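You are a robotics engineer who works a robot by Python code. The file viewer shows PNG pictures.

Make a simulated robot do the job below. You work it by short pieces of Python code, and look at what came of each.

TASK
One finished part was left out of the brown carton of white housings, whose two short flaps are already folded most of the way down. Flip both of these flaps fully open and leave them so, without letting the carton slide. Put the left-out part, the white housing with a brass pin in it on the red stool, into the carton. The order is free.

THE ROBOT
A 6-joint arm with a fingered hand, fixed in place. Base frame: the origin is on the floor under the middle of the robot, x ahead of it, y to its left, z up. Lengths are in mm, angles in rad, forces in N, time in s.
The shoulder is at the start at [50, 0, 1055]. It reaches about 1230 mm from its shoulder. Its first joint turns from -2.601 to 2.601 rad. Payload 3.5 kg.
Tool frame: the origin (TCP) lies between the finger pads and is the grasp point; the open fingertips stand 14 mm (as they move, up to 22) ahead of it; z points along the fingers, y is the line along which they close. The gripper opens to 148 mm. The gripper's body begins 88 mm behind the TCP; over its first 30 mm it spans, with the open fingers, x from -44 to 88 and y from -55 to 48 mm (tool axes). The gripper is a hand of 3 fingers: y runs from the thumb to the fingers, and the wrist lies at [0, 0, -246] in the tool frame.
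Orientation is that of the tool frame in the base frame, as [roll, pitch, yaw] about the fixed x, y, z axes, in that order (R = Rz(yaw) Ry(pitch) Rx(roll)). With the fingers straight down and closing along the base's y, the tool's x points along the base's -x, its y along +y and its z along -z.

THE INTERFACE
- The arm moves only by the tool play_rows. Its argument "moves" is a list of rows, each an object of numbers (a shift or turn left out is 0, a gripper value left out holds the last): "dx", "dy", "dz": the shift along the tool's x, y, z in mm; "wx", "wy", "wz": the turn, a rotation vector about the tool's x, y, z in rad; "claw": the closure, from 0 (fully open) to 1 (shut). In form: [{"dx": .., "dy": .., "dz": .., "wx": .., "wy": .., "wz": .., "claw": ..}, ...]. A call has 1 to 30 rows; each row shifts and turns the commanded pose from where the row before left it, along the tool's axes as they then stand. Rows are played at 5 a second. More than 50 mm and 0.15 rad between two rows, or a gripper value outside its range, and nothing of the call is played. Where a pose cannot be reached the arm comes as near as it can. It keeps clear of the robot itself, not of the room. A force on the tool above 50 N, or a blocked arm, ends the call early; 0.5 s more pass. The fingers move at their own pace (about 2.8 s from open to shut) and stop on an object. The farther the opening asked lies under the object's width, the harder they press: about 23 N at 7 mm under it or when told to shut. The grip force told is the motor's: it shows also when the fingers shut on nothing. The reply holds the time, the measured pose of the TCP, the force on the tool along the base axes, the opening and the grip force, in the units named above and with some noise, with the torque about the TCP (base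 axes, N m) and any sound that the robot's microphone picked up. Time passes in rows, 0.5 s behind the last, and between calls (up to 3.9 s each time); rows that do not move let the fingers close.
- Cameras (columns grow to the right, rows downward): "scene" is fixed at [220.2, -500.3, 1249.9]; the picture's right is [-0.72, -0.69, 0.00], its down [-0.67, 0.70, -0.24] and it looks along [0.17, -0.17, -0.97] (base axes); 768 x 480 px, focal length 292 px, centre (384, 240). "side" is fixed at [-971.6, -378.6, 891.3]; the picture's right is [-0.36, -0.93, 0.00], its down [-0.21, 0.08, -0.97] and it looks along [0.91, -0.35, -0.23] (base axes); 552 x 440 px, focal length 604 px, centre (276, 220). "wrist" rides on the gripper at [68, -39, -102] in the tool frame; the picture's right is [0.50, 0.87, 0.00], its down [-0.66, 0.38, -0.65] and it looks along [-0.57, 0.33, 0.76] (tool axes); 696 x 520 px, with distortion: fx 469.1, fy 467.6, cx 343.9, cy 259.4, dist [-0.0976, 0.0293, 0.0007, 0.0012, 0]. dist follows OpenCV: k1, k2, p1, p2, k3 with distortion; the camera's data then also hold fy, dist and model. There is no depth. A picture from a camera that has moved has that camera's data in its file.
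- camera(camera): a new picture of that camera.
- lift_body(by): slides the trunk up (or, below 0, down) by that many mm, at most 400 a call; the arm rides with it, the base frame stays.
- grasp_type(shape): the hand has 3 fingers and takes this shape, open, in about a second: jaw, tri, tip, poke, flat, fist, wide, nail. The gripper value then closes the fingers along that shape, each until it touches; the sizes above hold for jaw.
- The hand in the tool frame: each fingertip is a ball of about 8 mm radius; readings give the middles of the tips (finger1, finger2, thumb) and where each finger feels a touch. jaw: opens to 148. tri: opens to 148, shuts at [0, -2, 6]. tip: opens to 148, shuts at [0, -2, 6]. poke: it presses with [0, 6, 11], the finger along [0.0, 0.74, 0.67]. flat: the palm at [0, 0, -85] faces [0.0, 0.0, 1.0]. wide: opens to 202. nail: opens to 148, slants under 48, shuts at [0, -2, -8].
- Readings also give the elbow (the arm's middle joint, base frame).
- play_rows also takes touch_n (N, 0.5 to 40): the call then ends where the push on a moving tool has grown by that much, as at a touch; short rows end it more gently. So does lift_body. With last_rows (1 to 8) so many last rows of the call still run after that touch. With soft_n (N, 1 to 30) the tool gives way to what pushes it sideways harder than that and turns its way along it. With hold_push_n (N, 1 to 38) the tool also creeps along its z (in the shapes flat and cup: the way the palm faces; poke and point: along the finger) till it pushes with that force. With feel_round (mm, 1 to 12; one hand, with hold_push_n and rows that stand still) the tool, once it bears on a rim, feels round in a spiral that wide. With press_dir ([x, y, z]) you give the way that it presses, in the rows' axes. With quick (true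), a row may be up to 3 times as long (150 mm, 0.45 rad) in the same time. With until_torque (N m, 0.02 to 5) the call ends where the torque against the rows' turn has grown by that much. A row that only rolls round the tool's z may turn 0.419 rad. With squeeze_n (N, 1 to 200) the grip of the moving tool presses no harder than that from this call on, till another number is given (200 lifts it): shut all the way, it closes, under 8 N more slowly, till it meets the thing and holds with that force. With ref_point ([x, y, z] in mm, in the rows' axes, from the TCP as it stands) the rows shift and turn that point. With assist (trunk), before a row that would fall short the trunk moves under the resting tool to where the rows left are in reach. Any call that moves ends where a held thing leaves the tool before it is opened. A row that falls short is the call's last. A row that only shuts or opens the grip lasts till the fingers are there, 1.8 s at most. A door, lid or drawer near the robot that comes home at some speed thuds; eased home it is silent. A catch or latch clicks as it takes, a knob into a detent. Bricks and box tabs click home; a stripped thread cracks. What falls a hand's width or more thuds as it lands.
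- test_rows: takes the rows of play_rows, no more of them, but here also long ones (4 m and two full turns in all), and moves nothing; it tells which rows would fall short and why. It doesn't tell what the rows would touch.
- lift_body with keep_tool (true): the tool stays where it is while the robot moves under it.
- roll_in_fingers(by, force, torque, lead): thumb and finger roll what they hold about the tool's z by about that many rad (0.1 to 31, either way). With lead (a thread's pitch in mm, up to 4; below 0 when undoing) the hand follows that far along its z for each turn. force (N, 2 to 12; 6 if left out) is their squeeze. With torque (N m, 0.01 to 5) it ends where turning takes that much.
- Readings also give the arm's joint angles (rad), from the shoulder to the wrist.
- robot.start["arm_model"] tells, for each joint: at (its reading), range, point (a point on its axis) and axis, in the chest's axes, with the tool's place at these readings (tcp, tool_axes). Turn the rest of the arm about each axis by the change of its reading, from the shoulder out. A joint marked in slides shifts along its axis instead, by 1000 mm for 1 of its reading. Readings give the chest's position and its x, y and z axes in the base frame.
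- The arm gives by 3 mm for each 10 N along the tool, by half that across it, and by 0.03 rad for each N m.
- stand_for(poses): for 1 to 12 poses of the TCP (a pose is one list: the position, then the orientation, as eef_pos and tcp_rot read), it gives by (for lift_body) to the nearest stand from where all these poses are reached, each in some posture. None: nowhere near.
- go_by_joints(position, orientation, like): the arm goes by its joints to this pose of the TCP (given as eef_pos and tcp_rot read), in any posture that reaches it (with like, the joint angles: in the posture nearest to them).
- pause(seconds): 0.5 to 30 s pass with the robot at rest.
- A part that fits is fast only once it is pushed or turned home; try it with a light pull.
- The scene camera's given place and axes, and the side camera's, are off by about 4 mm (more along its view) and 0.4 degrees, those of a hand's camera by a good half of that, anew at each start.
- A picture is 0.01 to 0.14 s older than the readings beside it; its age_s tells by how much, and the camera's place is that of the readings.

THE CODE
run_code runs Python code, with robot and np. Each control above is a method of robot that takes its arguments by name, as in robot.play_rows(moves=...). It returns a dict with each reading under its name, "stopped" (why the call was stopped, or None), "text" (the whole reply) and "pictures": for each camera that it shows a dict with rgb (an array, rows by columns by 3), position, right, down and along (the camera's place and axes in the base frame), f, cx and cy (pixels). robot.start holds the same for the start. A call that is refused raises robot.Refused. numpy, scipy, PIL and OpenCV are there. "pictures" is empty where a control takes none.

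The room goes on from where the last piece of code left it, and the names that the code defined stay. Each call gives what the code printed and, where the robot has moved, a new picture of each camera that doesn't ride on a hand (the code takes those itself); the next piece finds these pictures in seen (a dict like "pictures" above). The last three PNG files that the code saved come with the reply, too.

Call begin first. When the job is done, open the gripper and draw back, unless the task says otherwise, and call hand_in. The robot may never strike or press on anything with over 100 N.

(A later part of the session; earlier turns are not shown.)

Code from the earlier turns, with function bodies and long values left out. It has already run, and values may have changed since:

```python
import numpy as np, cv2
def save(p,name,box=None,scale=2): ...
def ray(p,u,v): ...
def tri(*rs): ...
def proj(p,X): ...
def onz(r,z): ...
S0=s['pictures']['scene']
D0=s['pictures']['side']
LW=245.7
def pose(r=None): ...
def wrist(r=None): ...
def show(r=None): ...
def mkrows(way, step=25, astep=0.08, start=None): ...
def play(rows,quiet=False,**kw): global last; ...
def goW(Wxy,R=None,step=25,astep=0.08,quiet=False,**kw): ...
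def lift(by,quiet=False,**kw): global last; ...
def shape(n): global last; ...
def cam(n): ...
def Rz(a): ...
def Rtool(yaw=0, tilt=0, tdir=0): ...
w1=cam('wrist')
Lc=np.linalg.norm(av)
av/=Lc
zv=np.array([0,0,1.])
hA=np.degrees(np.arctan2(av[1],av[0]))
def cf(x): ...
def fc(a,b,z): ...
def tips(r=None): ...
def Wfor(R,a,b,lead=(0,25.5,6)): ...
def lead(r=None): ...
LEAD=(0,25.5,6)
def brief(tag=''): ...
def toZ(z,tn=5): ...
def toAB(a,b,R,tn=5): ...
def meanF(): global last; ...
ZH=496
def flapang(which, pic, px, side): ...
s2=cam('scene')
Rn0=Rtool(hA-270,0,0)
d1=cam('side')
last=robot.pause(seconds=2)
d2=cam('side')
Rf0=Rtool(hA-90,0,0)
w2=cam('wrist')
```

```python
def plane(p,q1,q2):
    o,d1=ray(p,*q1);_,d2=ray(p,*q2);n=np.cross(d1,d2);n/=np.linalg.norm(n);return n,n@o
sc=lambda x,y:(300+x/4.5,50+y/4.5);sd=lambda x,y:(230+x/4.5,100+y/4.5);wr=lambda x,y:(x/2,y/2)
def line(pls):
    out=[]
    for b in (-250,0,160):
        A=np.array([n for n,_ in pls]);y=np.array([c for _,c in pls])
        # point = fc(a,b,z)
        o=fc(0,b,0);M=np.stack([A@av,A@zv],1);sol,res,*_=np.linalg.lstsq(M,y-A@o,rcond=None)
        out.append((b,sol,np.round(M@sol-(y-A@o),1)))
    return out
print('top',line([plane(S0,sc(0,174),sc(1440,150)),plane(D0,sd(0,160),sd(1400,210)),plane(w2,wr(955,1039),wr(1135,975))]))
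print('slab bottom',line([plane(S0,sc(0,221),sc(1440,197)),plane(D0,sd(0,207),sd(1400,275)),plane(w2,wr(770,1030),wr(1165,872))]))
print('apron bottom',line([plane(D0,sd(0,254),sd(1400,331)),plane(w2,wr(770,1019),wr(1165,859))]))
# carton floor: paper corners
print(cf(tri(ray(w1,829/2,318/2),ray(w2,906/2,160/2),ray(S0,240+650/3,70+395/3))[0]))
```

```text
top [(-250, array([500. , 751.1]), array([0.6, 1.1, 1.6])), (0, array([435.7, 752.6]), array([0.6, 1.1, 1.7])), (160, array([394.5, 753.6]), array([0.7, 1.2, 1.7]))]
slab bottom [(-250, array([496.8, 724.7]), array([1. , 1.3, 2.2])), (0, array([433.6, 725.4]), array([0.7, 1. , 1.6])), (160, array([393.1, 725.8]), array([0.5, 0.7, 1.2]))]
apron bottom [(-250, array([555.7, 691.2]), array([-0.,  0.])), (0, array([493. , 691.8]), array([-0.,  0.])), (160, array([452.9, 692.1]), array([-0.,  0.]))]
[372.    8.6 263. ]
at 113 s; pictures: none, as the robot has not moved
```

```python
from scipy.spatial import cKDTree
def quad(p0,e1,e2,st=6):
    n1=max(2,int(np.linalg.norm(e1)/st));n2=max(2,int(np.linalg.norm(e2)/st))
    u,v=np.meshgrid(np.linspace(0,1,n1),np.linspace(0,1,n2));return p0+u.reshape(-1,1)*e1+v.reshape(-1,1)*e2
def cq(p0,p1,p2): p0,p1,p2=fc(*p0),fc(*p1),fc(*p2);return quad(p0,p1-p0,p2-p0)
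be=lambda b:434-0.257*b
OB={'bench':np.vstack([cq((be(-600),-600,724),(be(500),500,724),(be(-600),-600,754)),cq((be(-600),-600,724),(be(500),500,724),(be(-600)+150,-600,724)),cq((be(-600),-600,754),(be(500),500,754),(be(-600)+150,-600,754)),
  cq((be(-600)+45,-600,690),(be(500)+45,500,690),(be(-600)+45,-600,724)),cq((be(-600)+45,-600,690),(be(500)+45,500,690),(be(-600)+100,-600,690))]),
 'Lflap':cq((4,-165,497),(446,-165,497),(4,-231,652)),'Rflap':cq((4,165,497),(446,165,497),(4,173,664)),
 'walls':np.vstack([cq((0,-163,260),(448,-163,260),(0,-163,497)),cq((0,163,260),(448,163,260),(0,163,497)),cq((0,-163,260),(0,163,260),(0,-163,497)),cq((448,-163,260),(448,163,260),(448,-163,497)),cq((0,-160,497),(0,160,497),(-160,-160,499))])}
KD={k:cKDTree(v) for k,v in OB.items()}
def spheres(claw):
    rt=82-75*claw; rk=37+(1-claw)*48 if claw>0.35 else 70; rd=(rt+rk)/2+4
    S=[('wrist',(0,0,-246),56),('fore',(0,0,-200),42),('fore',(0,0,-160),40),('body',(0,0,-125),45),('cam',(80,-46,-110),24),('cam',(62,-36,-135),14)]
    for an in (30,150,270):
        u=np.array([np.cos(np.radians(an)),np.sin(np.radians(an)),0])
        S+=[('body',u*32+[0,0,-105],22),('fing',u*37+[0,0,-85],12),('fing',u*(37+rk)/2+[0,0,-65],11),('fing',u*rk+[0,0,-45],11),('fing',u*rd+[0,0,-15],11),('tip',u*rt+[0,0,6],9)]
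    return S
def clear(W,R,claw):
    p=W+LW*R[:,2];S=[(n,p+R@np.array(c,float),r) for n,c,r in spheres(claw)]
    u=np.r_[W[:2]-[50,0],0];L=np.linalg.norm(u);u/=L
    S+=[('beam',W-u*t,45) for t in np.arange(60,L-100,20)]
    out={}
    for k,t in KD.items():
        d=t.query(np.array([x for _,x,_ in S]))[0]-np.array([r for *_,r in S]);i=d.argmin();out[k]=(int(d[i]),S[i][0])
    return out
def Wof(R,a,b,z,ld): return fc(a,b,z)-R@(np.array(ld)+[0,0,LW])
Rf=lambda th:Rtool(hA-90,th,hA)
B=-55
plan1=[(Lc-164,600,35),(Lc-164,545,35),(Lc-156,531,35),(Lc-131,531,35)]+[(Lc-128*np.cos(np.radians(ps)),ZH+128*np.sin(np.radians(ps)),th) for ps,th in((24,38),(33,41),(42,44),(51,46),(60,48),(70,50),(80,50),(90,50),(100,50),(110,50))]
for a,z,th in plan1:
    W=Wof(Rf(th),a,B,z,LEAD);print(round(a),round(z),th,cf(W),round(np.linalg.norm(W[:2]-[50,0])),clear(W,Rf(th),0.4))
```

```text
284 600 35 [118.3 -55.  791.6] 778 {'bench': (173, 'fing'), 'Lflap': (65, 'cam'), 'Rflap': (158, 'fing'), 'walls': (111, 'tip')}
284 545 35 [118.3 -55.  736.6] 778 {'bench': (203, 'fing'), 'Lflap': (40, 'beam'), 'Rflap': (156, 'fing'), 'walls': (70, 'tip')}
292 531 35 [126.3 -55.  722.6] 782 {'bench': (206, 'fing'), 'Lflap': (25, 'beam'), 'Rflap': (155, 'fing'), 'walls': (62, 'tip')}
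317 531 35 [151.3 -55.  722.6] 797 {'bench': (189, 'fing'), 'Lflap': (25, 'beam'), 'Rflap': (155, 'fing'), 'walls': (62, 'tip')}
331 548 38 [155.6 -55.  730.7] 800 {'bench': (169, 'fing'), 'Lflap': (33, 'beam'), 'Rflap': (156, 'fing'), 'walls': (72, 'tip')}
340 566 41 [155.8 -55.  738.9] 800 {'bench': (153, 'fing'), 'Lflap': (41, 'beam'), 'Rflap': (157, 'fing'), 'walls': (84, 'tip')}
352 582 44 [159.2 -55.  745. ] 802 {'bench': (136, 'fing'), 'Lflap': (48, 'beam'), 'Rflap': (157, 'fing'), 'walls': (96, 'tip')}
367 595 46 [168.2 -55.  752. ] 808 {'bench': (118, 'fing'), 'Lflap': (53, 'cam'), 'Rflap': (158, 'fing'), 'walls': (106, 'cam')}
384 607 48 [179.4 -55.  756.3] 815 {'bench': (100, 'fing'), 'Lflap': (56, 'cam'), 'Rflap': (159, 'fing'), 'walls': (110, 'tip')}
404 616 50 [194.6 -55.  758.5] 824 {'bench': (82, 'fing'), 'Lflap': (58, 'cam'), 'Rflap': (159, 'fing'), 'walls': (102, 'tip')}
425 622 50 [216.1 -55.  764.3] 838 {'bench': (64, 'fing'), 'Lflap': (60, 'cam'), 'Rflap': (159, 'fing'), 'walls': (88, 'tip')}
448 624 50 [238.3 -55.  766.3] 853 {'bench': (53, 'fing'), 'Lflap': (61, 'cam'), 'Rflap': (159, 'fing'), 'walls': (75, 'tip')}
470 622 50 [260.6 -55.  764.3] 868 {'bench': (40, 'fing'), 'Lflap': (60, 'cam'), 'Rflap': (159, 'fing'), 'walls': (62, 'tip')}
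491 616 50 [282.1 -55.  758.5] 883 {'bench': (29, 'fing'), 'Lflap': (58, 'cam'), 'Rflap': (159, 'fing'), 'walls': (51, 'tip')}
at 113 s; pictures: none, as the robot has not moved
```

```python
goW(Wfor(Rf(35),Lc-170,B,LEAD),Rf(35),step=20,astep=0.06);brief()
lift(650-lead()[2]);brief()
toAB(Lc-166,B,Rf(35))
toZ(590) or toZ(545) or toAB(Lc-157,B,Rf(35)) or toZ(532)
show()
w=cam('wrist');save(w,'c.png',None,1.2)
d=cam('side');save(d,'b.png',(120,80,440,330),3)
```

```text
t 115.9 stop None pos [231.0, -842.9, 817.9] rot [2.529, 0.003, 1.027] W [ 110.4 -769.3 1018.9] F [-0.7, 0.1, -0.1] T [0.01, 0.01, 0.01] grip 88.4 0.0 q [1.494, 0.0, 0.15, 0.182, 0.518, -1.227, -1.044]
    ["joints allow a turn about the tool's z of: [0.0, 0.0]"]
 lead [278.3 -57.4 827.7] F(a,b,z) [-0.7  0.3 -0.1] T [0.01, 0.01, 0.01] stop None []
t 118.4 stop None pos [229.9, -843.0, 640.4] rot [2.531, 0.002, 1.026] W [ 109.6 -769.6  841.7] F [0.4, 0.1, 0.1] T [-0.02, 0.01, 0.01] grip 88.4 0.0 q [1.494, 0.0, 0.15, 0.182, 0.517, -1.229, -1.042]
 lead [277.4 -56.8 650.1] F(a,b,z) [ 0.3 -0.3  0.1] T [-0.02, 0.01, 0.01] stop None []
xy lead [281.4 -54.3 649.7] F(a,b,z) [ 0.2 -0.7  0. ] T [0.03, 0.05, -0.04] stop None []
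z lead [280.4 -54.4 590.6] F(a,b,z) [0.2 1.1 1.2] T [0.0, 0.0, 0.01] stop None []
z lead [282.3 -53.7 545.8] F(a,b,z) [ 0.3 -0.2 -0.2] T [0.03, 0.0, -0.01] stop None []
xy lead [289.9 -55.4 543.6] F(a,b,z) [-0.8 -0.2  0.3] T [-0.04, 0.05, -0.03] stop None []
z lead [289.1 -54.8 532.1] F(a,b,z) [-0.5  0.1 -0.1] T [-0.01, -0.02, -0.01] stop None []
t 128.6 stop None pos [238.9, -850.8, 522.3] rot [2.528, -0.005, 1.033] W [ 116.9 -779.2  723.2] F [-0.5, 0.2, -0.1] T [-0.01, -0.02, -0.01] grip 88.4 0.1 q [1.485, 0.0, 0.157, 0.185, 0.522, -1.232, -1.038]
at 129 s; pictures: scene, side, c.png, b.png
```

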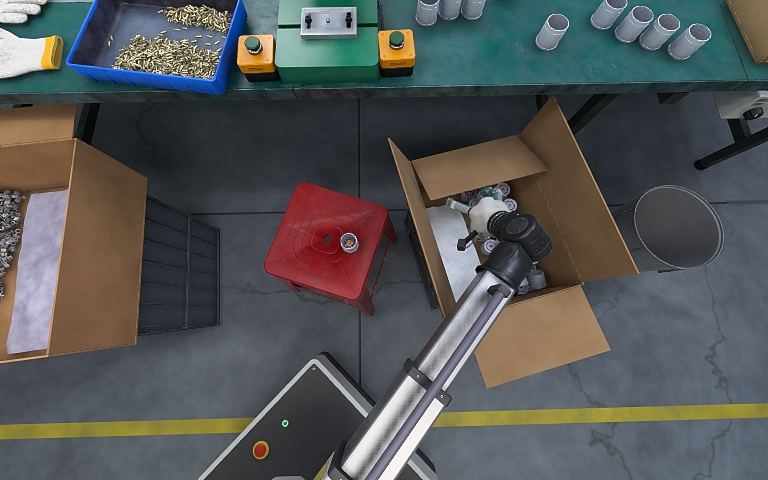

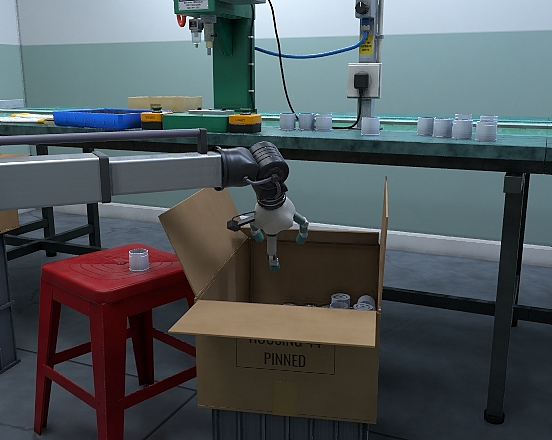

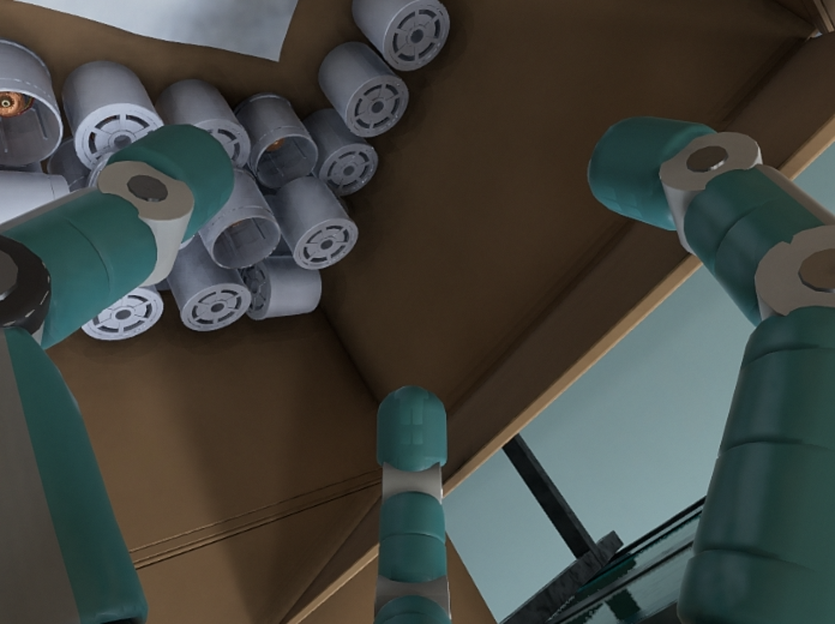

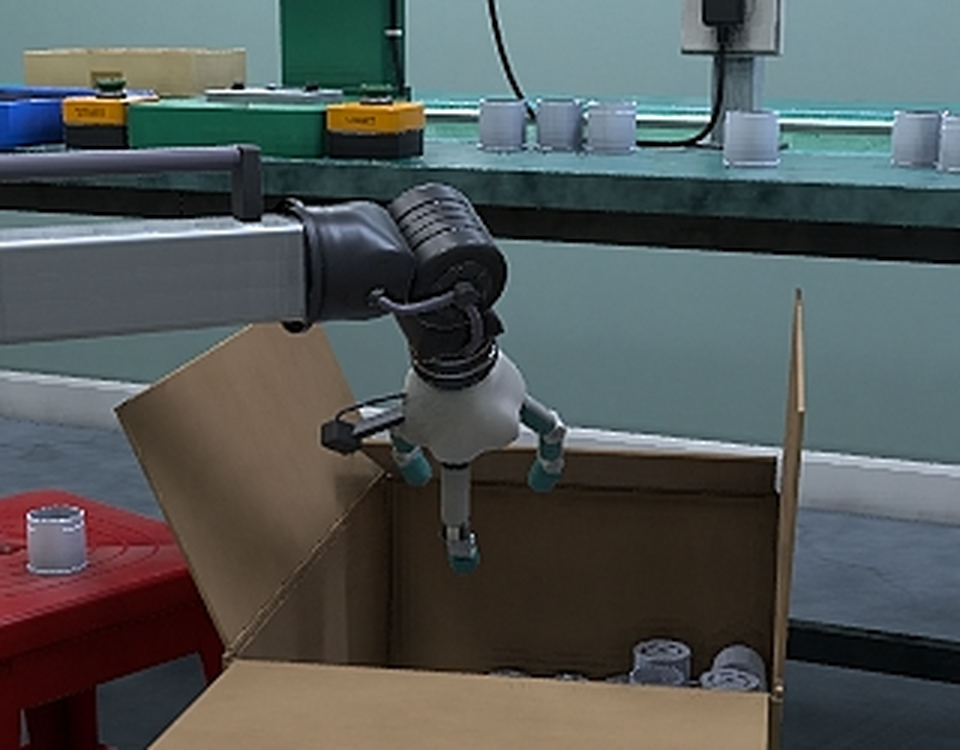

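```python
def goto(a,b,z,R,tn=4,zfirst=True):
    Wt=Wof(R,a,b,z,LEAD);dz=Wt[2]-wrist()[2]
    def zz():
        if abs(dz)>2.5: lift(dz,quiet=True,touch_n=tn);return last['stopped']
    def xy():
        goW(Wt[:2],R,step=10,astep=0.04,quiet=True,touch_n=tn);return last['stopped']
    st=(zz() or xy()) if zfirst else (xy() or zz())
    brief();return st
for a,z,th in plan1[3:-1]:
    if goto(a,B,z,Rf(th)): break
meanF();show()
w=cam('wrist');save(w,'c.png',None,1.2)
d=cam('side');save(d,'b.png',(120,80,440,330),3)
```

```text
lead [316.1 -55.4 532. ] F(a,b,z) [-1.   0.3  0.3] T [0.0, -0.01, 0.07] stop None ['touch: [[55.8, 41.4, -31.1], -, -]']
 lead [331.3 -52.7 548.1] F(a,b,z) [-0.6 -0.1  0.4] T [-0.03, 0.02, 0.01] stop None ['touch: [[56.0, 40.2, -33.0], -, -]']
 lead [340.2 -55.3 565.6] F(a,b,z) [-0.4  0.7 -1. ] T [0.01, -0.03, 0.02] stop None []
 lead [350.2 -53.  584.3] F(a,b,z) [-0.2  0.6 -0.5] T [-0.01, 0.01, 0.03] stop None []
 lead [368.8 -56.6 593.7] F(a,b,z) [-1.  -0.9 -0.6] T [-0.02, 0.02, 0.04] stop None ['touch: [[55.3, 40.3, -10.8], -, -]']
 lead [382.9 -54.1 608. ] F(a,b,z) [ 0.2  0.5 -0.1] T [-0.01, 0.01, 0.02] stop None []
 lead [404.2 -56.8 616.3] F(a,b,z) [-0.4 -0.5  0.4] T [0.0, 0.01, -0.01] stop None []
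 lead [425.3 -53.4 619.3] F(a,b,z) [-0.6  0.2 -0.8] T [0.02, 0.01, 0.02] stop None []
 lead [447.8 -55.2 625.3] F(a,b,z) [ 0.4 -0.3  0. ] T [-0.02, 0.03, -0.02] stop None []
 lead [469.3 -56.1 624. ] F(a,b,z) [ 0.4 -0.  -0.1] T [0.02, -0.01, 0.01] stop None []
pause lead [469.3 -56.1 624.1] F(a,b,z) [-0.1 -0.1 -0.3] T [0.0, -0.02, 0.0] stop None ['mean force: [-0.4, -0.18, 0.23]']
t 148.2 stop None pos [396.8, -944.3, 608.4] rot [2.269, -0.001, 1.026] W [ 235.8 -846.9  766.3] F [0.0, 0.1, -0.3] T [0.0, -0.02, 0.0] grip 88.1 0.0 q [1.356, 0.0, 0.201, 0.229, 0.712, -1.016, -1.021]
    ['mean force: [-0.4, -0.18, 0.23]']
at 148 s; pictures: scene, side, c.png, b.png
```

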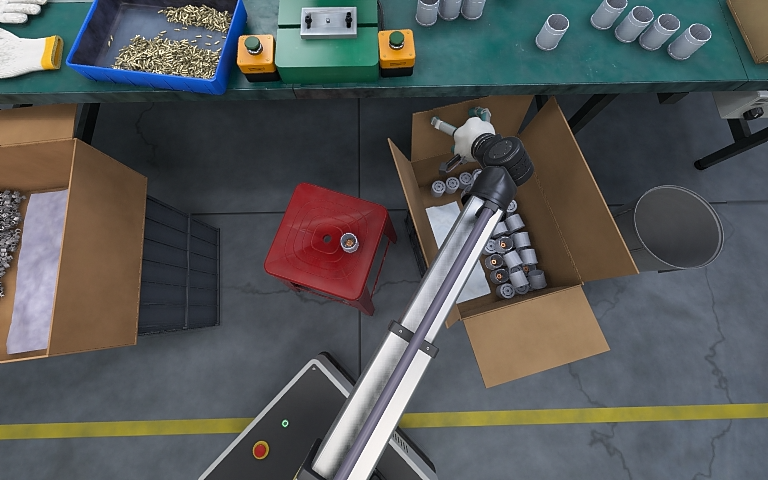

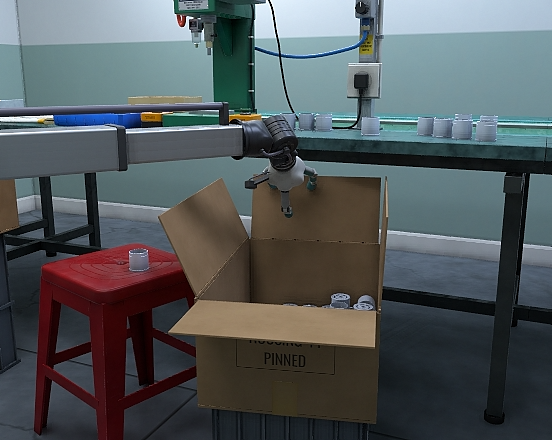

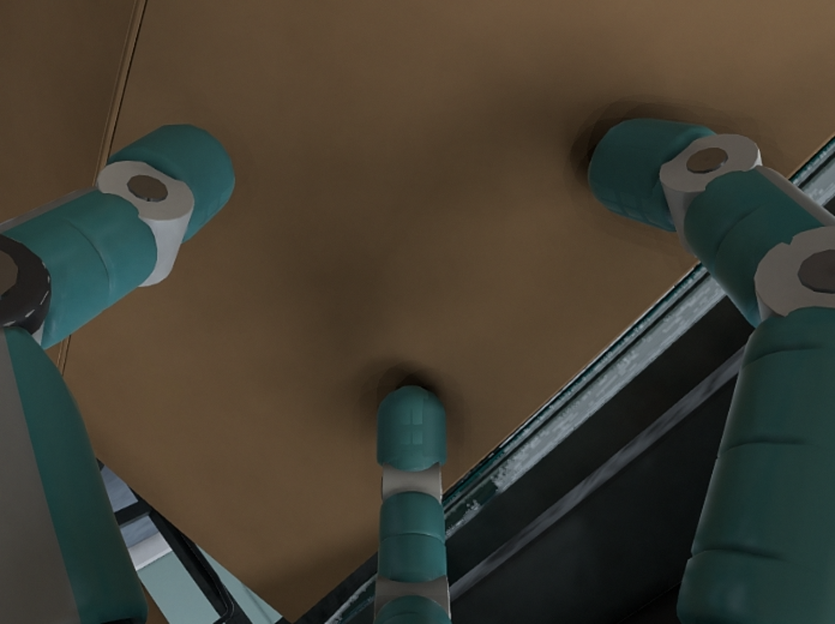

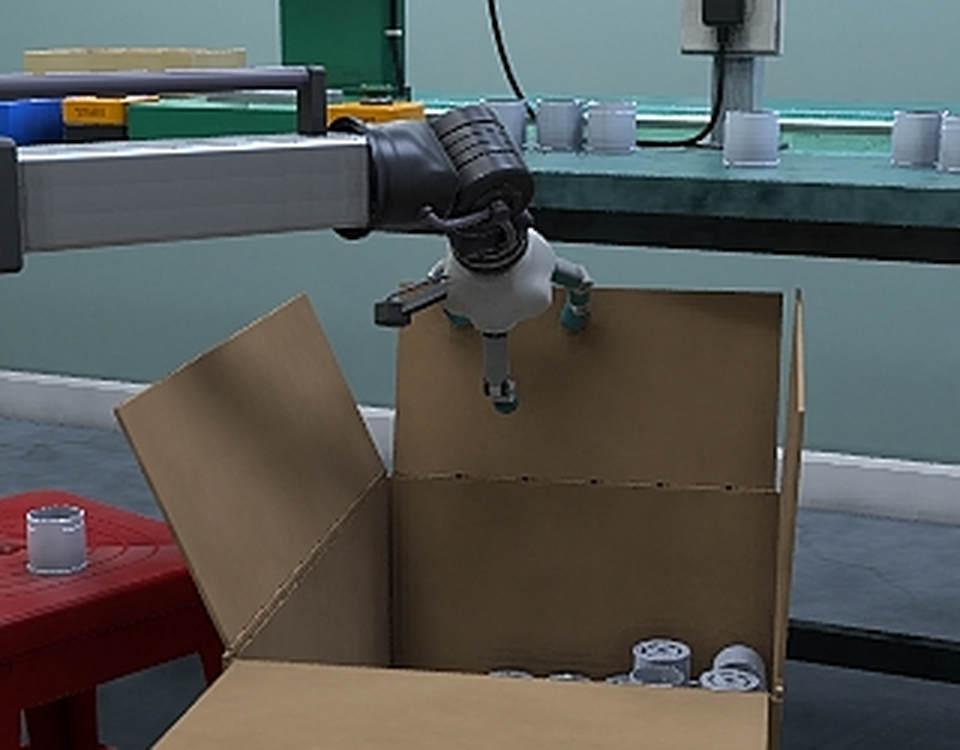

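```python
TIP=(0,0,6)
def R2(th,td=0): return Rtool(hA-90+60+td,th,hA+td)
for B2 in (-80,-100):
  for r in (60,75):
    print('B',B2,'r',r)
    for ph in (100,120,140,160,180):
        c,s_=np.cos(np.radians(ph)),np.sin(np.radians(ph))
        a=Lc-r*c-14*s_;z=ZH+r*s_-14*c
        best=[]
        for th in range(20,61,2):
          for td in (0,-14):
            W=Wof(R2(th,td),a,B2,z,TIP);cl=clear(W,R2(th,td),0.9)
            best.append((min(cl['bench'][0],cl['Lflap'][0]),th,td,cf(W),round(np.linalg.norm(W[:2]-[50,0])),cl))
        m=max(best,key=lambda x:x[0]);print(ph,round(a),round(z),m)
```

```text
B -80 r 60
100 444 558 (57, 38, -14, array([ 293.8, -117.5,  755.9]), 849, {'bench': (57, 'body'), 'Lflap': (58, 'fing'), 'Rflap': (214, 'fing'), 'walls': (47, 'tip')})
120 465 555 (50, 40, 0, array([303.6, -80. , 747.8]), 881, {'bench': (50, 'body'), 'Lflap': (50, 'beam'), 'Rflap': (201, 'body'), 'walls': (45, 'tip')})
140 485 545 (46, 38, -14, array([ 334.2, -117.5,  743.6]), 879, {'bench': (46, 'body'), 'Lflap': (46, 'beam'), 'Rflap': (213, 'fing'), 'walls': (42, 'tip')})
160 499 530 (36, 36, 0, array([351.2, -80. , 733.3]), 916, {'bench': (37, 'fore'), 'Lflap': (36, 'beam'), 'Rflap': (200, 'body'), 'walls': (36, 'fing')})
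180 508 510 (26, 32, -14, array([ 378.1, -112.3,  723.5]), 916, {'bench': (26, 'wrist'), 'Lflap': (26, 'beam'), 'Rflap': (211, 'fing'), 'walls': (25, 'fing')})
B -80 r 75
100 447 572 (56, 44, -14, array([ 277.1, -122.3,  753.3]), 833, {'bench': (57, 'body'), 'Lflap': (56, 'beam'), 'Rflap': (215, 'fing'), 'walls': (61, 'tip')})
120 473 568 (45, 46, 0, array([291.9, -80. , 742.8]), 873, {'bench': (45, 'body'), 'Lflap': (45, 'beam'), 'Rflap': (201, 'body'), 'walls': (59, 'tip')})
140 496 555 (40, 42, -14, array([ 332.6, -120.7,  742. ]), 876, {'bench': (40, 'body'), 'Lflap': (45, 'beam'), 'Rflap': (214, 'fing'), 'walls': (53, 'fing')})
160 513 535 (33, 38, -14, array([ 362.9, -117.5,  733.1]), 901, {'bench': (33, 'fore'), 'Lflap': (36, 'beam'), 'Rflap': (213, 'fing'), 'walls': (44, 'fing')})
180 523 510 (19, 34, -14, array([ 386. , -114.1,  718.7]), 921, {'bench': (19, 'wrist'), 'Lflap': (21, 'beam'), 'Rflap': (213, 'fing'), 'walls': (37, 'fing')})
B -100 r 60
100 444 558 (50, 34, 0, array([ 303.4, -100. ,  766.2]), 867, {'bench': (53, 'body'), 'Lflap': (50, 'fing'), 'Rflap': (221, 'body'), 'walls': (48, 'tip')})
120 465 555 (48, 38, 0, array([ 310.5, -100. ,  753.3]), 873, {'bench': (49, 'body'), 'Lflap': (48, 'fing'), 'Rflap': (221, 'body'), 'walls': (45, 'tip')})
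140 485 545 (45, 38, 0, array([ 329.6, -100. ,  743.6]), 887, {'bench': (47, 'body'), 'Lflap': (45, 'fing'), 'Rflap': (221, 'body'), 'walls': (44, 'tip')})
160 499 530 (36, 36, 0, array([ 351.2, -100. ,  733.3]), 903, {'bench': (41, 'fore'), 'Lflap': (36, 'beam'), 'Rflap': (220, 'body'), 'walls': (36, 'fing')})
180 508 510 (26, 32, 0, array([ 374.2, -100. ,  723.5]), 921, {'bench': (26, 'wrist'), 'Lflap': (26, 'beam'), 'Rflap': (219, 'body'), 'walls': (30, 'fing')})
B -100 r 75
100 447 572 (54, 42, 0, array([ 278.4, -100. ,  759.3]), 849, {'bench': (55, 'body'), 'Lflap': (54, 'fing'), 'Rflap': (222, 'body'), 'walls': (61, 'tip')})
120 473 568 (45, 46, 0, array([ 291.9, -100. ,  742.8]), 859, {'bench': (48, 'body'), 'Lflap': (45, 'beam'), 'Rflap': (221, 'body'), 'walls': (59, 'tip')})
140 496 555 (42, 42, 0, array([ 327.6, -100. ,  742. ]), 885, {'bench': (42, 'body'), 'Lflap': (45, 'beam'), 'Rflap': (221, 'body'), 'walls': (55, 'fing')})
160 513 535 (33, 38, 0, array([ 358.3, -100. ,  733.1]), 909, {'bench': (33, 'fore'), 'Lflap': (36, 'beam'), 'Rflap': (220, 'body'), 'walls': (48, 'fing')})
180 523 510 (21, 34, -14, array([ 386. , -134.1,  718.7]), 909, {'bench': (24, 'wrist'), 'Lflap': (21, 'beam'), 'Rflap': (232, 'fing'), 'walls': (37, 'fing')})
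at 148 s; pictures: none, as the robot has not moved
```

```python
toAB(400,B,Rf(46))
play([{'claw':0.88}]+[{}]*2,quiet=True);print(last['fingertips'])
LEAD=TIP;B2=-95
goW(Wfor(R2(40),400,-75,LEAD),R2(40),step=15,astep=0.08,quiet=True,touch_n=4);brief();print(clear(wrist(),pose()[1],0.9))
goto(425,B2,560,R2(40))
def fp(ph,r=62):
    c,s_=np.cos(np.radians(ph)),np.sin(np.radians(ph));return Lc-r*c-14*s_,ZH+r*s_-14*c
for ph,th in ((105,39),(120,39),(133,39),(145,38)):
    a,z=fp(ph)
    if goto(a,B2,z,R2(th),tn=3.5,zfirst=False): break
meanF();show();print(clear(wrist(),pose()[1],0.9))
w=cam('wrist');save(w,'c.png',None,1.2)
d=cam('side');save(d,'b.png',(120,80,440,330),3)
```

```text
xy lead [399.8 -52.7 608.8] F(a,b,z) [-0.2 -1.1  0.3] T [-0.01, -0.01, 0.02] stop None []
[[14.4, 8.3, 6.2], [-13.7, 7.9, 5.8], [-0.3, -16.8, 5.6]]
 lead [400.3 -76.  573.7] F(a,b,z) [-0.1  0.5  0.6] T [0.01, 0.02, 0.01] stop None []
{'bench': (84, 'body'), 'Lflap': (69, 'beam'), 'Rflap': (198, 'body'), 'walls': (80, 'tip')}
 lead [424.4 -95.  560.3] F(a,b,z) [-0.8  0.4  0. ] T [-0.01, -0.01, -0.02] stop None []
 lead [449.  -93.9 557.5] F(a,b,z) [-0.3  0.2 -0.7] T [0.03, -0.02, 0.01] stop None ['touch: [-, [-19.0, 9.0, 12.2], -]']
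 lead [467.  -95.  557.5] F(a,b,z) [-0.6  0.2 -0.2] T [-0.02, -0.01, 0.0] stop None []
 lead [480.8 -95.9 551.2] F(a,b,z) [-0.8  0.7  0.4] T [0.01, -0.02, 0.05] stop None []
 lead [489.1 -94.4 545. ] F(a,b,z) [-1.1 -0.4 -0.2] T [-0.01, -0.03, 0.0] stop None []
pause lead [489.1 -94.4 545. ] F(a,b,z) [-0.4 -0.1  0.5] T [0.01, -0.03, 0.01] stop None ['mean force: [-0.28, 0.01, 0.33]']
t 167.2 stop None pos [448.3, -930.7, 549.7] rot [2.771, 0.566, 1.966] W [ 318.9 -851.6  743. ] F [-0.3, 0.3, 0.5] T [0.01, -0.03, 0.01] grip 18.6 0.2 q [1.265, 0.0, 0.215, 0.239, 0.478, -1.086, -1.89]
    ['mean force: [-0.28, 0.01, 0.33]']
{'bench': (44, 'fore'), 'Lflap': (46, 'beam'), 'Rflap': (215, 'fing'), 'walls': (45, 'fing')}
at 167 s; pictures: scene, side, c.png, b.png
```

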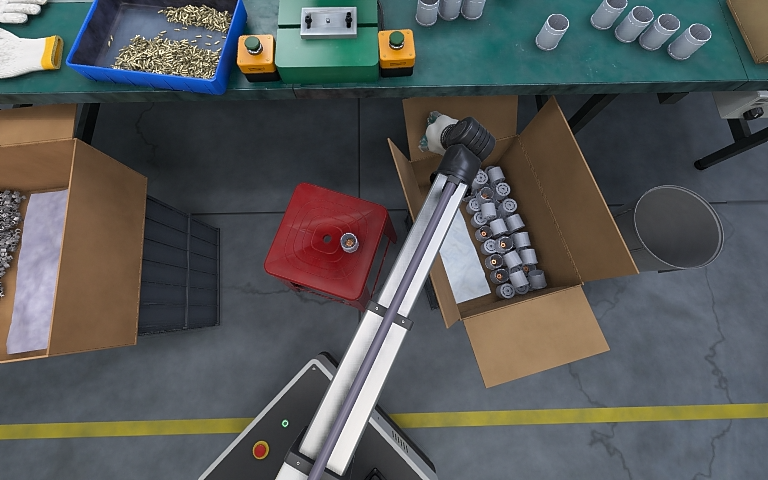

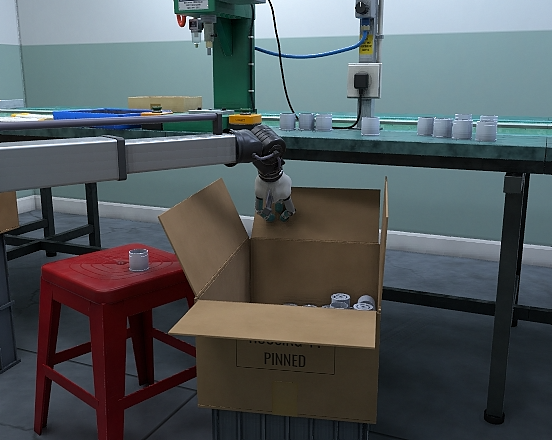

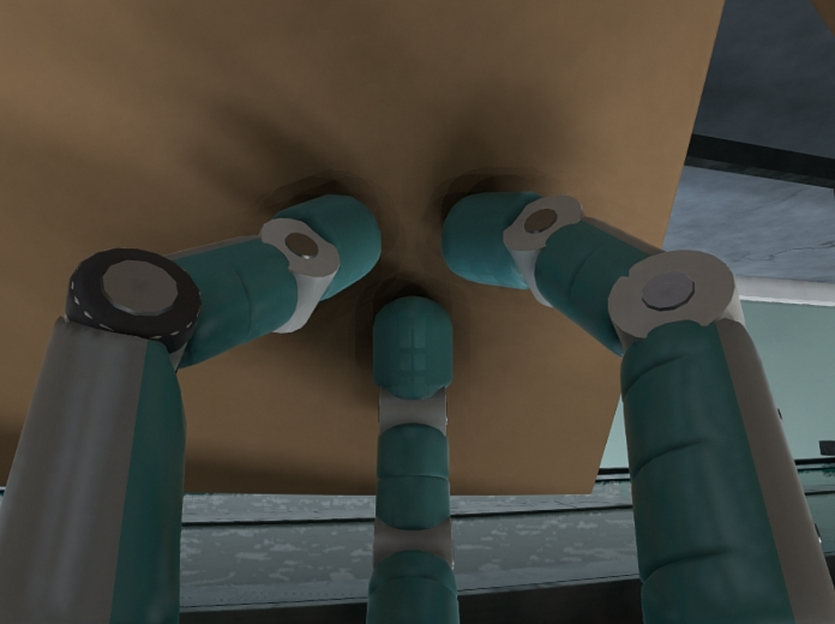

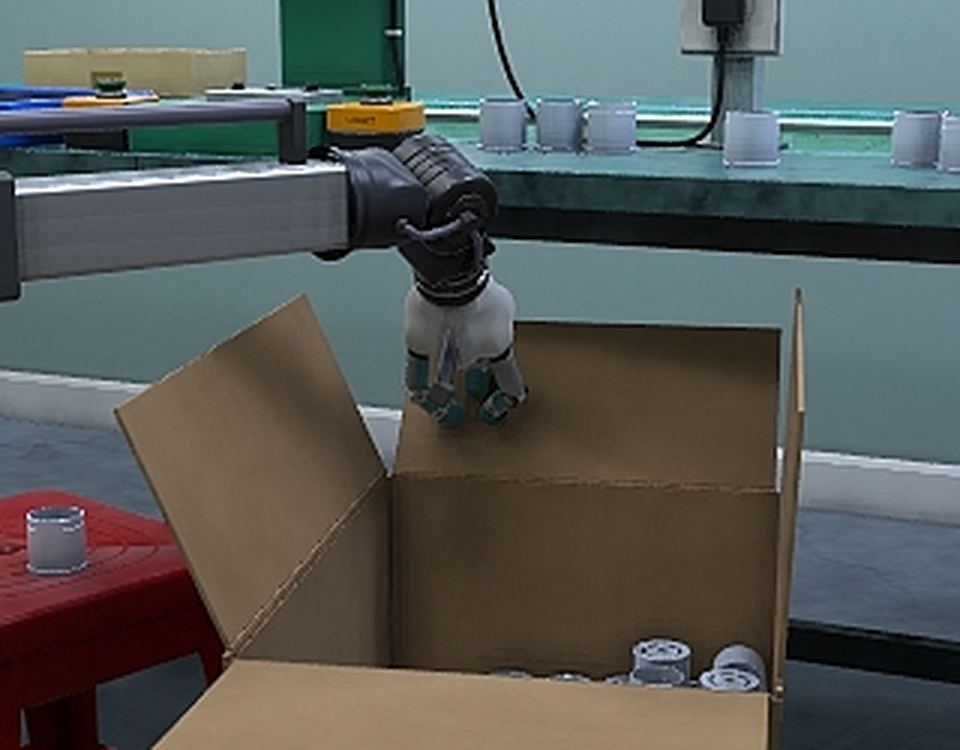

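```python
print(flapang('f',d,(120+780/3,80+328/3),1))
for ph,th in ((156,37),(166,35),(174,33),(180,32)):
    a,z=fp(ph)
    if goto(a,B2,z,R2(th),tn=3,zfirst=False): break
    print(clear(wrist(),pose()[1],0.9))
meanF();show()
d=cam('side');save(d,'b.png',(120,80,440,330),3)
```

```text
(np.float64(0.09342901118162655), np.float64(67.5))
 lead [499.3 -96.5 531.2] F(a,b,z) [-0.3 -0.5  0.7] T [0.02, 0.02, 0.01] stop None []
{'bench': (43, 'fore'), 'Lflap': (35, 'beam'), 'Rflap': (216, 'body'), 'walls': (37, 'fing')}
 lead [504.9 -93.8 525.5] F(a,b,z) [0.1 0.4 0.2] T [0.0, -0.01, -0.01] stop None []
{'bench': (33, 'fore'), 'Lflap': (34, 'beam'), 'Rflap': (213, 'body'), 'walls': (37, 'fing')}
 lead [506.6 -94.6 517.2] F(a,b,z) [ 0.2 -0.6 -0.5] T [0.0, 0.01, 0.03] stop None []
{'bench': (28, 'fore'), 'Lflap': (31, 'beam'), 'Rflap': (215, 'body'), 'walls': (33, 'fing')}
 lead [510.7 -95.2 509.9] F(a,b,z) [-0.9 -0.9 -0.8] T [0.04, 0.02, -0.01] stop None []
{'bench': (22, 'wrist'), 'Lflap': (27, 'beam'), 'Rflap': (215, 'body'), 'walls': (33, 'fing')}
pause lead [510.8 -95.1 510. ] F(a,b,z) [-0.2  0.8  0.4] T [-0.02, 0.04, -0.01] stop None ['mean force: [0.17, 0.07, 0.2]']
t 173.6 stop None pos [467.7, -941.5, 515.1] rot [2.842, 0.474, 2.002] W [ 357.  -874.5  724. ] F [-0.6, -0.6, 0.4] T [-0.02, 0.04, -0.01] grip 18.3 0.0 q [1.234, 0.0, 0.23, 0.255, 0.377, -1.152, -1.819]
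    ['mean force: [0.17, 0.07, 0.2]']
at 174 s; pictures: scene, side, b.png
```

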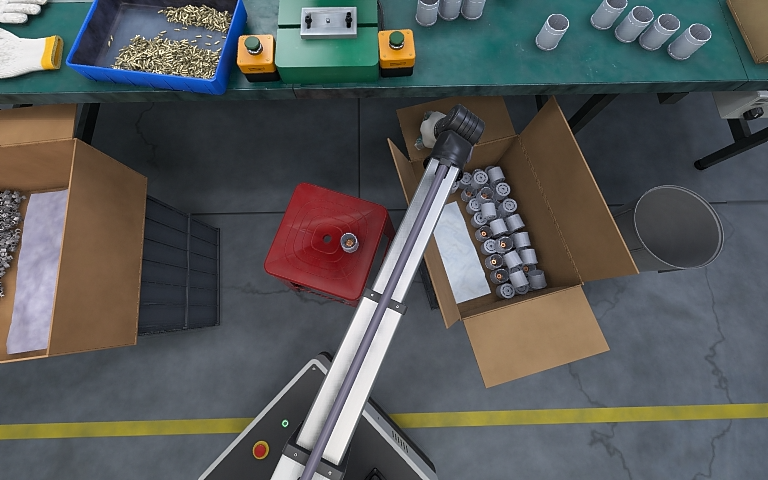

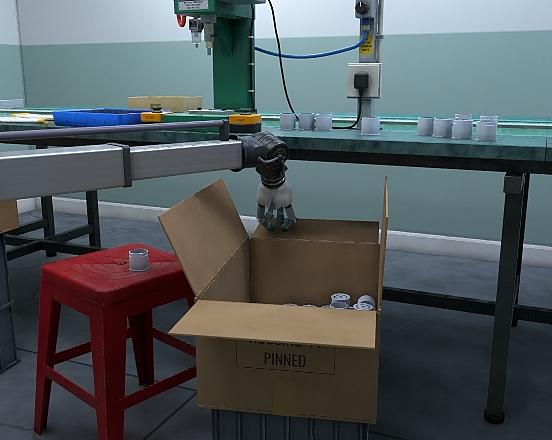

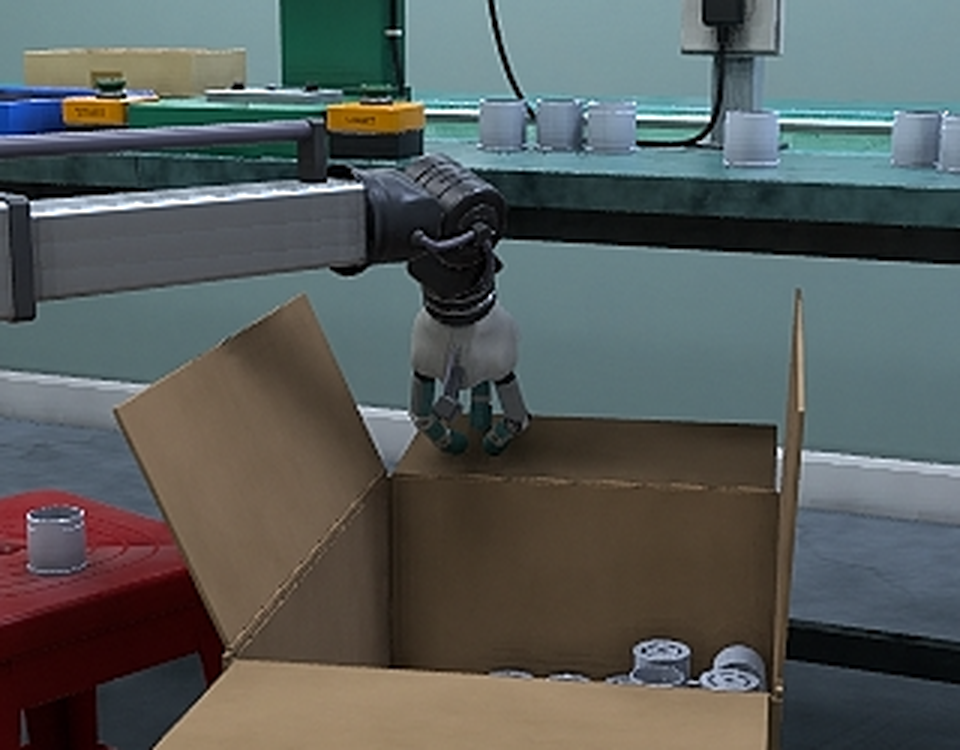

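```python
print(flapang('f',d,(120+776/3,80+425/3),1))
lift(10,quiet=True,touch_n=4)
goW(fc(200,-70,0)[:2],None,step=15,quiet=True,touch_n=5);brief();print(clear(wrist(),pose()[1],0.9))
lift(130)
# camera looking nearly straight down: camera at the rear, tool tilted toward the camera side
play([{'claw':0.0}],quiet=True)
Rv=Rtool(hA-90+60,-25,hA)
goW(fc(250,10,0)[:2],Rv,step=20,astep=0.08);print(clear(wrist(),pose()[1],0.0))
v1=cam('wrist');save(v1,'c.png',None,2);print(cf(v1['position']),v1['along'])
```

```text
(np.float64(0.3103414105374299), np.float64(33.0))
 lead [334.3 -68.8 519.8] F(a,b,z) [-0.1  1.4  0.2] T [0.0, -0.02, 0.01] stop None []
{'bench': (149, 'body'), 'Lflap': (37, 'beam'), 'Rflap': (189, 'fing'), 'walls': (62, 'fing')}
t 184.3 stop None pos [302.2, -872.5, 656.7] rot [2.842, 0.472, 2.002] W [ 191.7 -805.8  865.8] F [0.0, -0.1, -0.4] T [0.04, 0.0, -0.01] grip 18.3 0.0 q [1.396, 0.0, 0.178, 0.201, 0.436, -1.216, -1.979]
t 189.7 stop None pos [104.4, -844.1, 642.4] rot [-2.921, -0.37, 2.03] W [ 191.  -898.   865.9] F [0.3, 0.0, 0.4] T [-0.01, 0.01, -0.03] grip 147.6 0.2 q [1.414, 0.0, 0.223, 0.246, -0.332, -1.847, -1.962]
    ["joints allow a turn about the tool's z of: [4.887, -1.047]"]
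{'bench': (153, 'wrist'), 'Lflap': (147, 'tip'), 'Rflap': (83, 'tip'), 'walls': (168, 'tip')}
[117.7   7.6 765.6] [ 0.2 -0.1 -1. ]
at 190 s; pictures: scene, side, c.png
```

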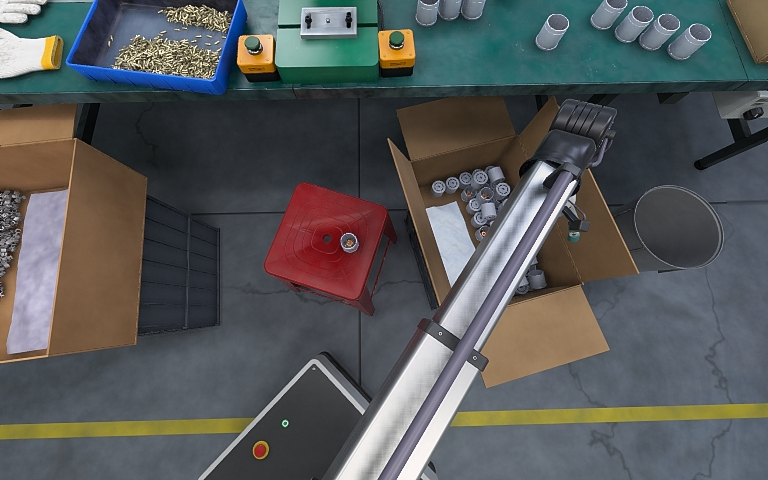

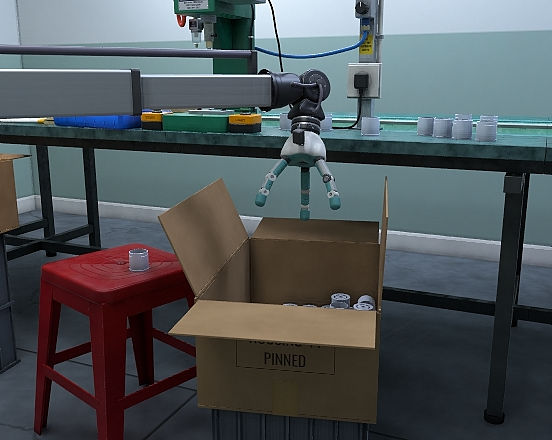

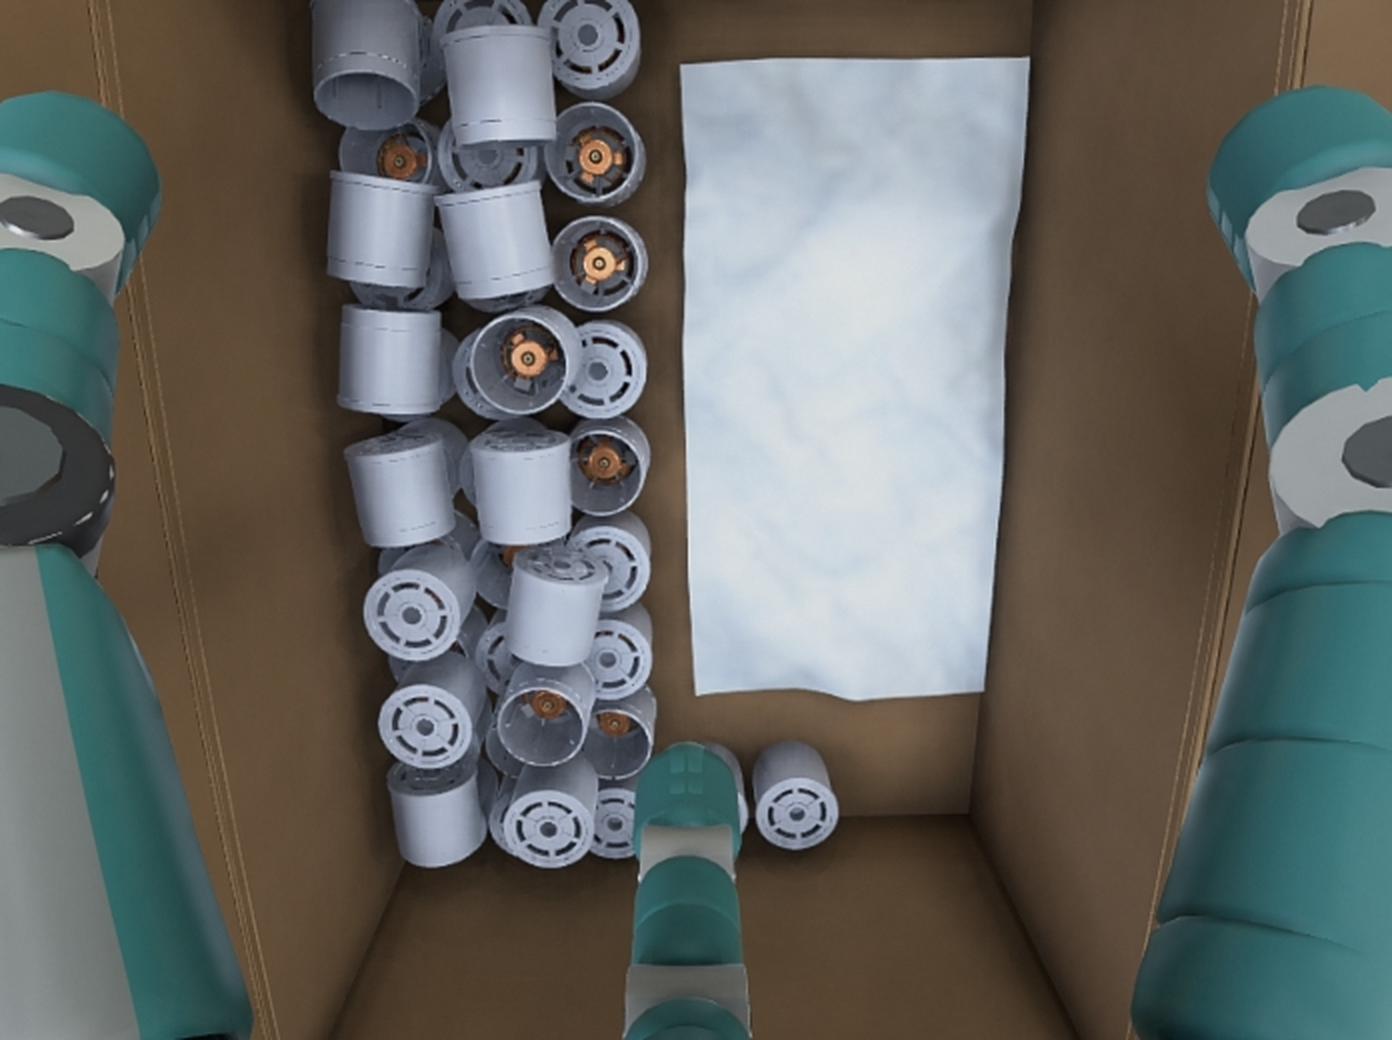

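```python
def T(*a): x,e=tri(*a);return cf(x),e
print('closed',T(ray(v1,598/2,370/2),ray(w2,602/2,90/2),ray(w1,580/2,272/2)))
print('closed2',T(ray(v1,607/2,660/2),ray(w2,819/2,213/2),ray(w1,750/2,366/2)))
print('2nd layer closed',T(ray(v1,411/2,615/2),ray(w2,689/2,325/2),ray(w1,638/2,459/2)))
print('paper far',T(ray(v1,696/2,696/2),ray(w2,906/2,160/2),ray(w1,829/2,318/2)))
sN=seen['scene']
for px in ((587,35),(594,155),(598,264),(598,370),(602,468)): print(px,cf(onz(ray(v1,px[0]/2,px[1]/2),305)))
for px in ((681,65),(1029,57),(696,696),(984,691),(970,815),(1031,5)): print(px,cf(onz(ray(v1,px[0]/2,px[1]/2),262)))
for px in ((500,85),(495,240),(522,362),(380,228)): print(px,cf(onz(ray(v1,px[0]/2,px[1]/2),330)))
d=cam('side');save(d,'b.png',(0,20,360,140),4)
s3=cam('scene');save(s3,'a.png',(300,80,640,480),3)
print(wrist())
```

```text
closed (array([176.6,  50.2, 313.2]), [2.1, 4.5, 6.0])
closed2 (array([322.3,  49.2, 321. ]), [1.2, 1.5, 1.3])
2nd layer closed (array([278.7, 135.1, 366.1]), [1.3, 1.5, 1.4])
paper far (array([364.8,   3. , 279.8]), [0.9, 1.9, 1.2])
(587, 35) [ 21.7  51.8 305. ]
(594, 155) [ 74.6  49.7 305. ]
(598, 264) [124.7  49.1 305. ]
(598, 370) [175.6  50.4 305. ]
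(602, 468) [225.1  49.8 305. ]
(681, 65) [ 27.4   9.2 262. ]
(1029, 57) [  21.9 -166.3  262. ]
(696, 696) [374.6   2.2 262. ]
(984, 691) [ 373.2 -170.3  262. ]
(970, 815) [ 459.9 -169.8  262. ]
(1031, 5) [  -2.9 -165.6  262. ]
(500, 85) [ 46.9  87.8 330. ]
(495, 240) [113.1  93.1 330. ]
(522, 362) [168.4  83.3 330. ]
(380, 228) [106.8 145.3 330. ]
[ 191.  -898.   865.9]
at 190 s; pictures: b.png, a.png
```

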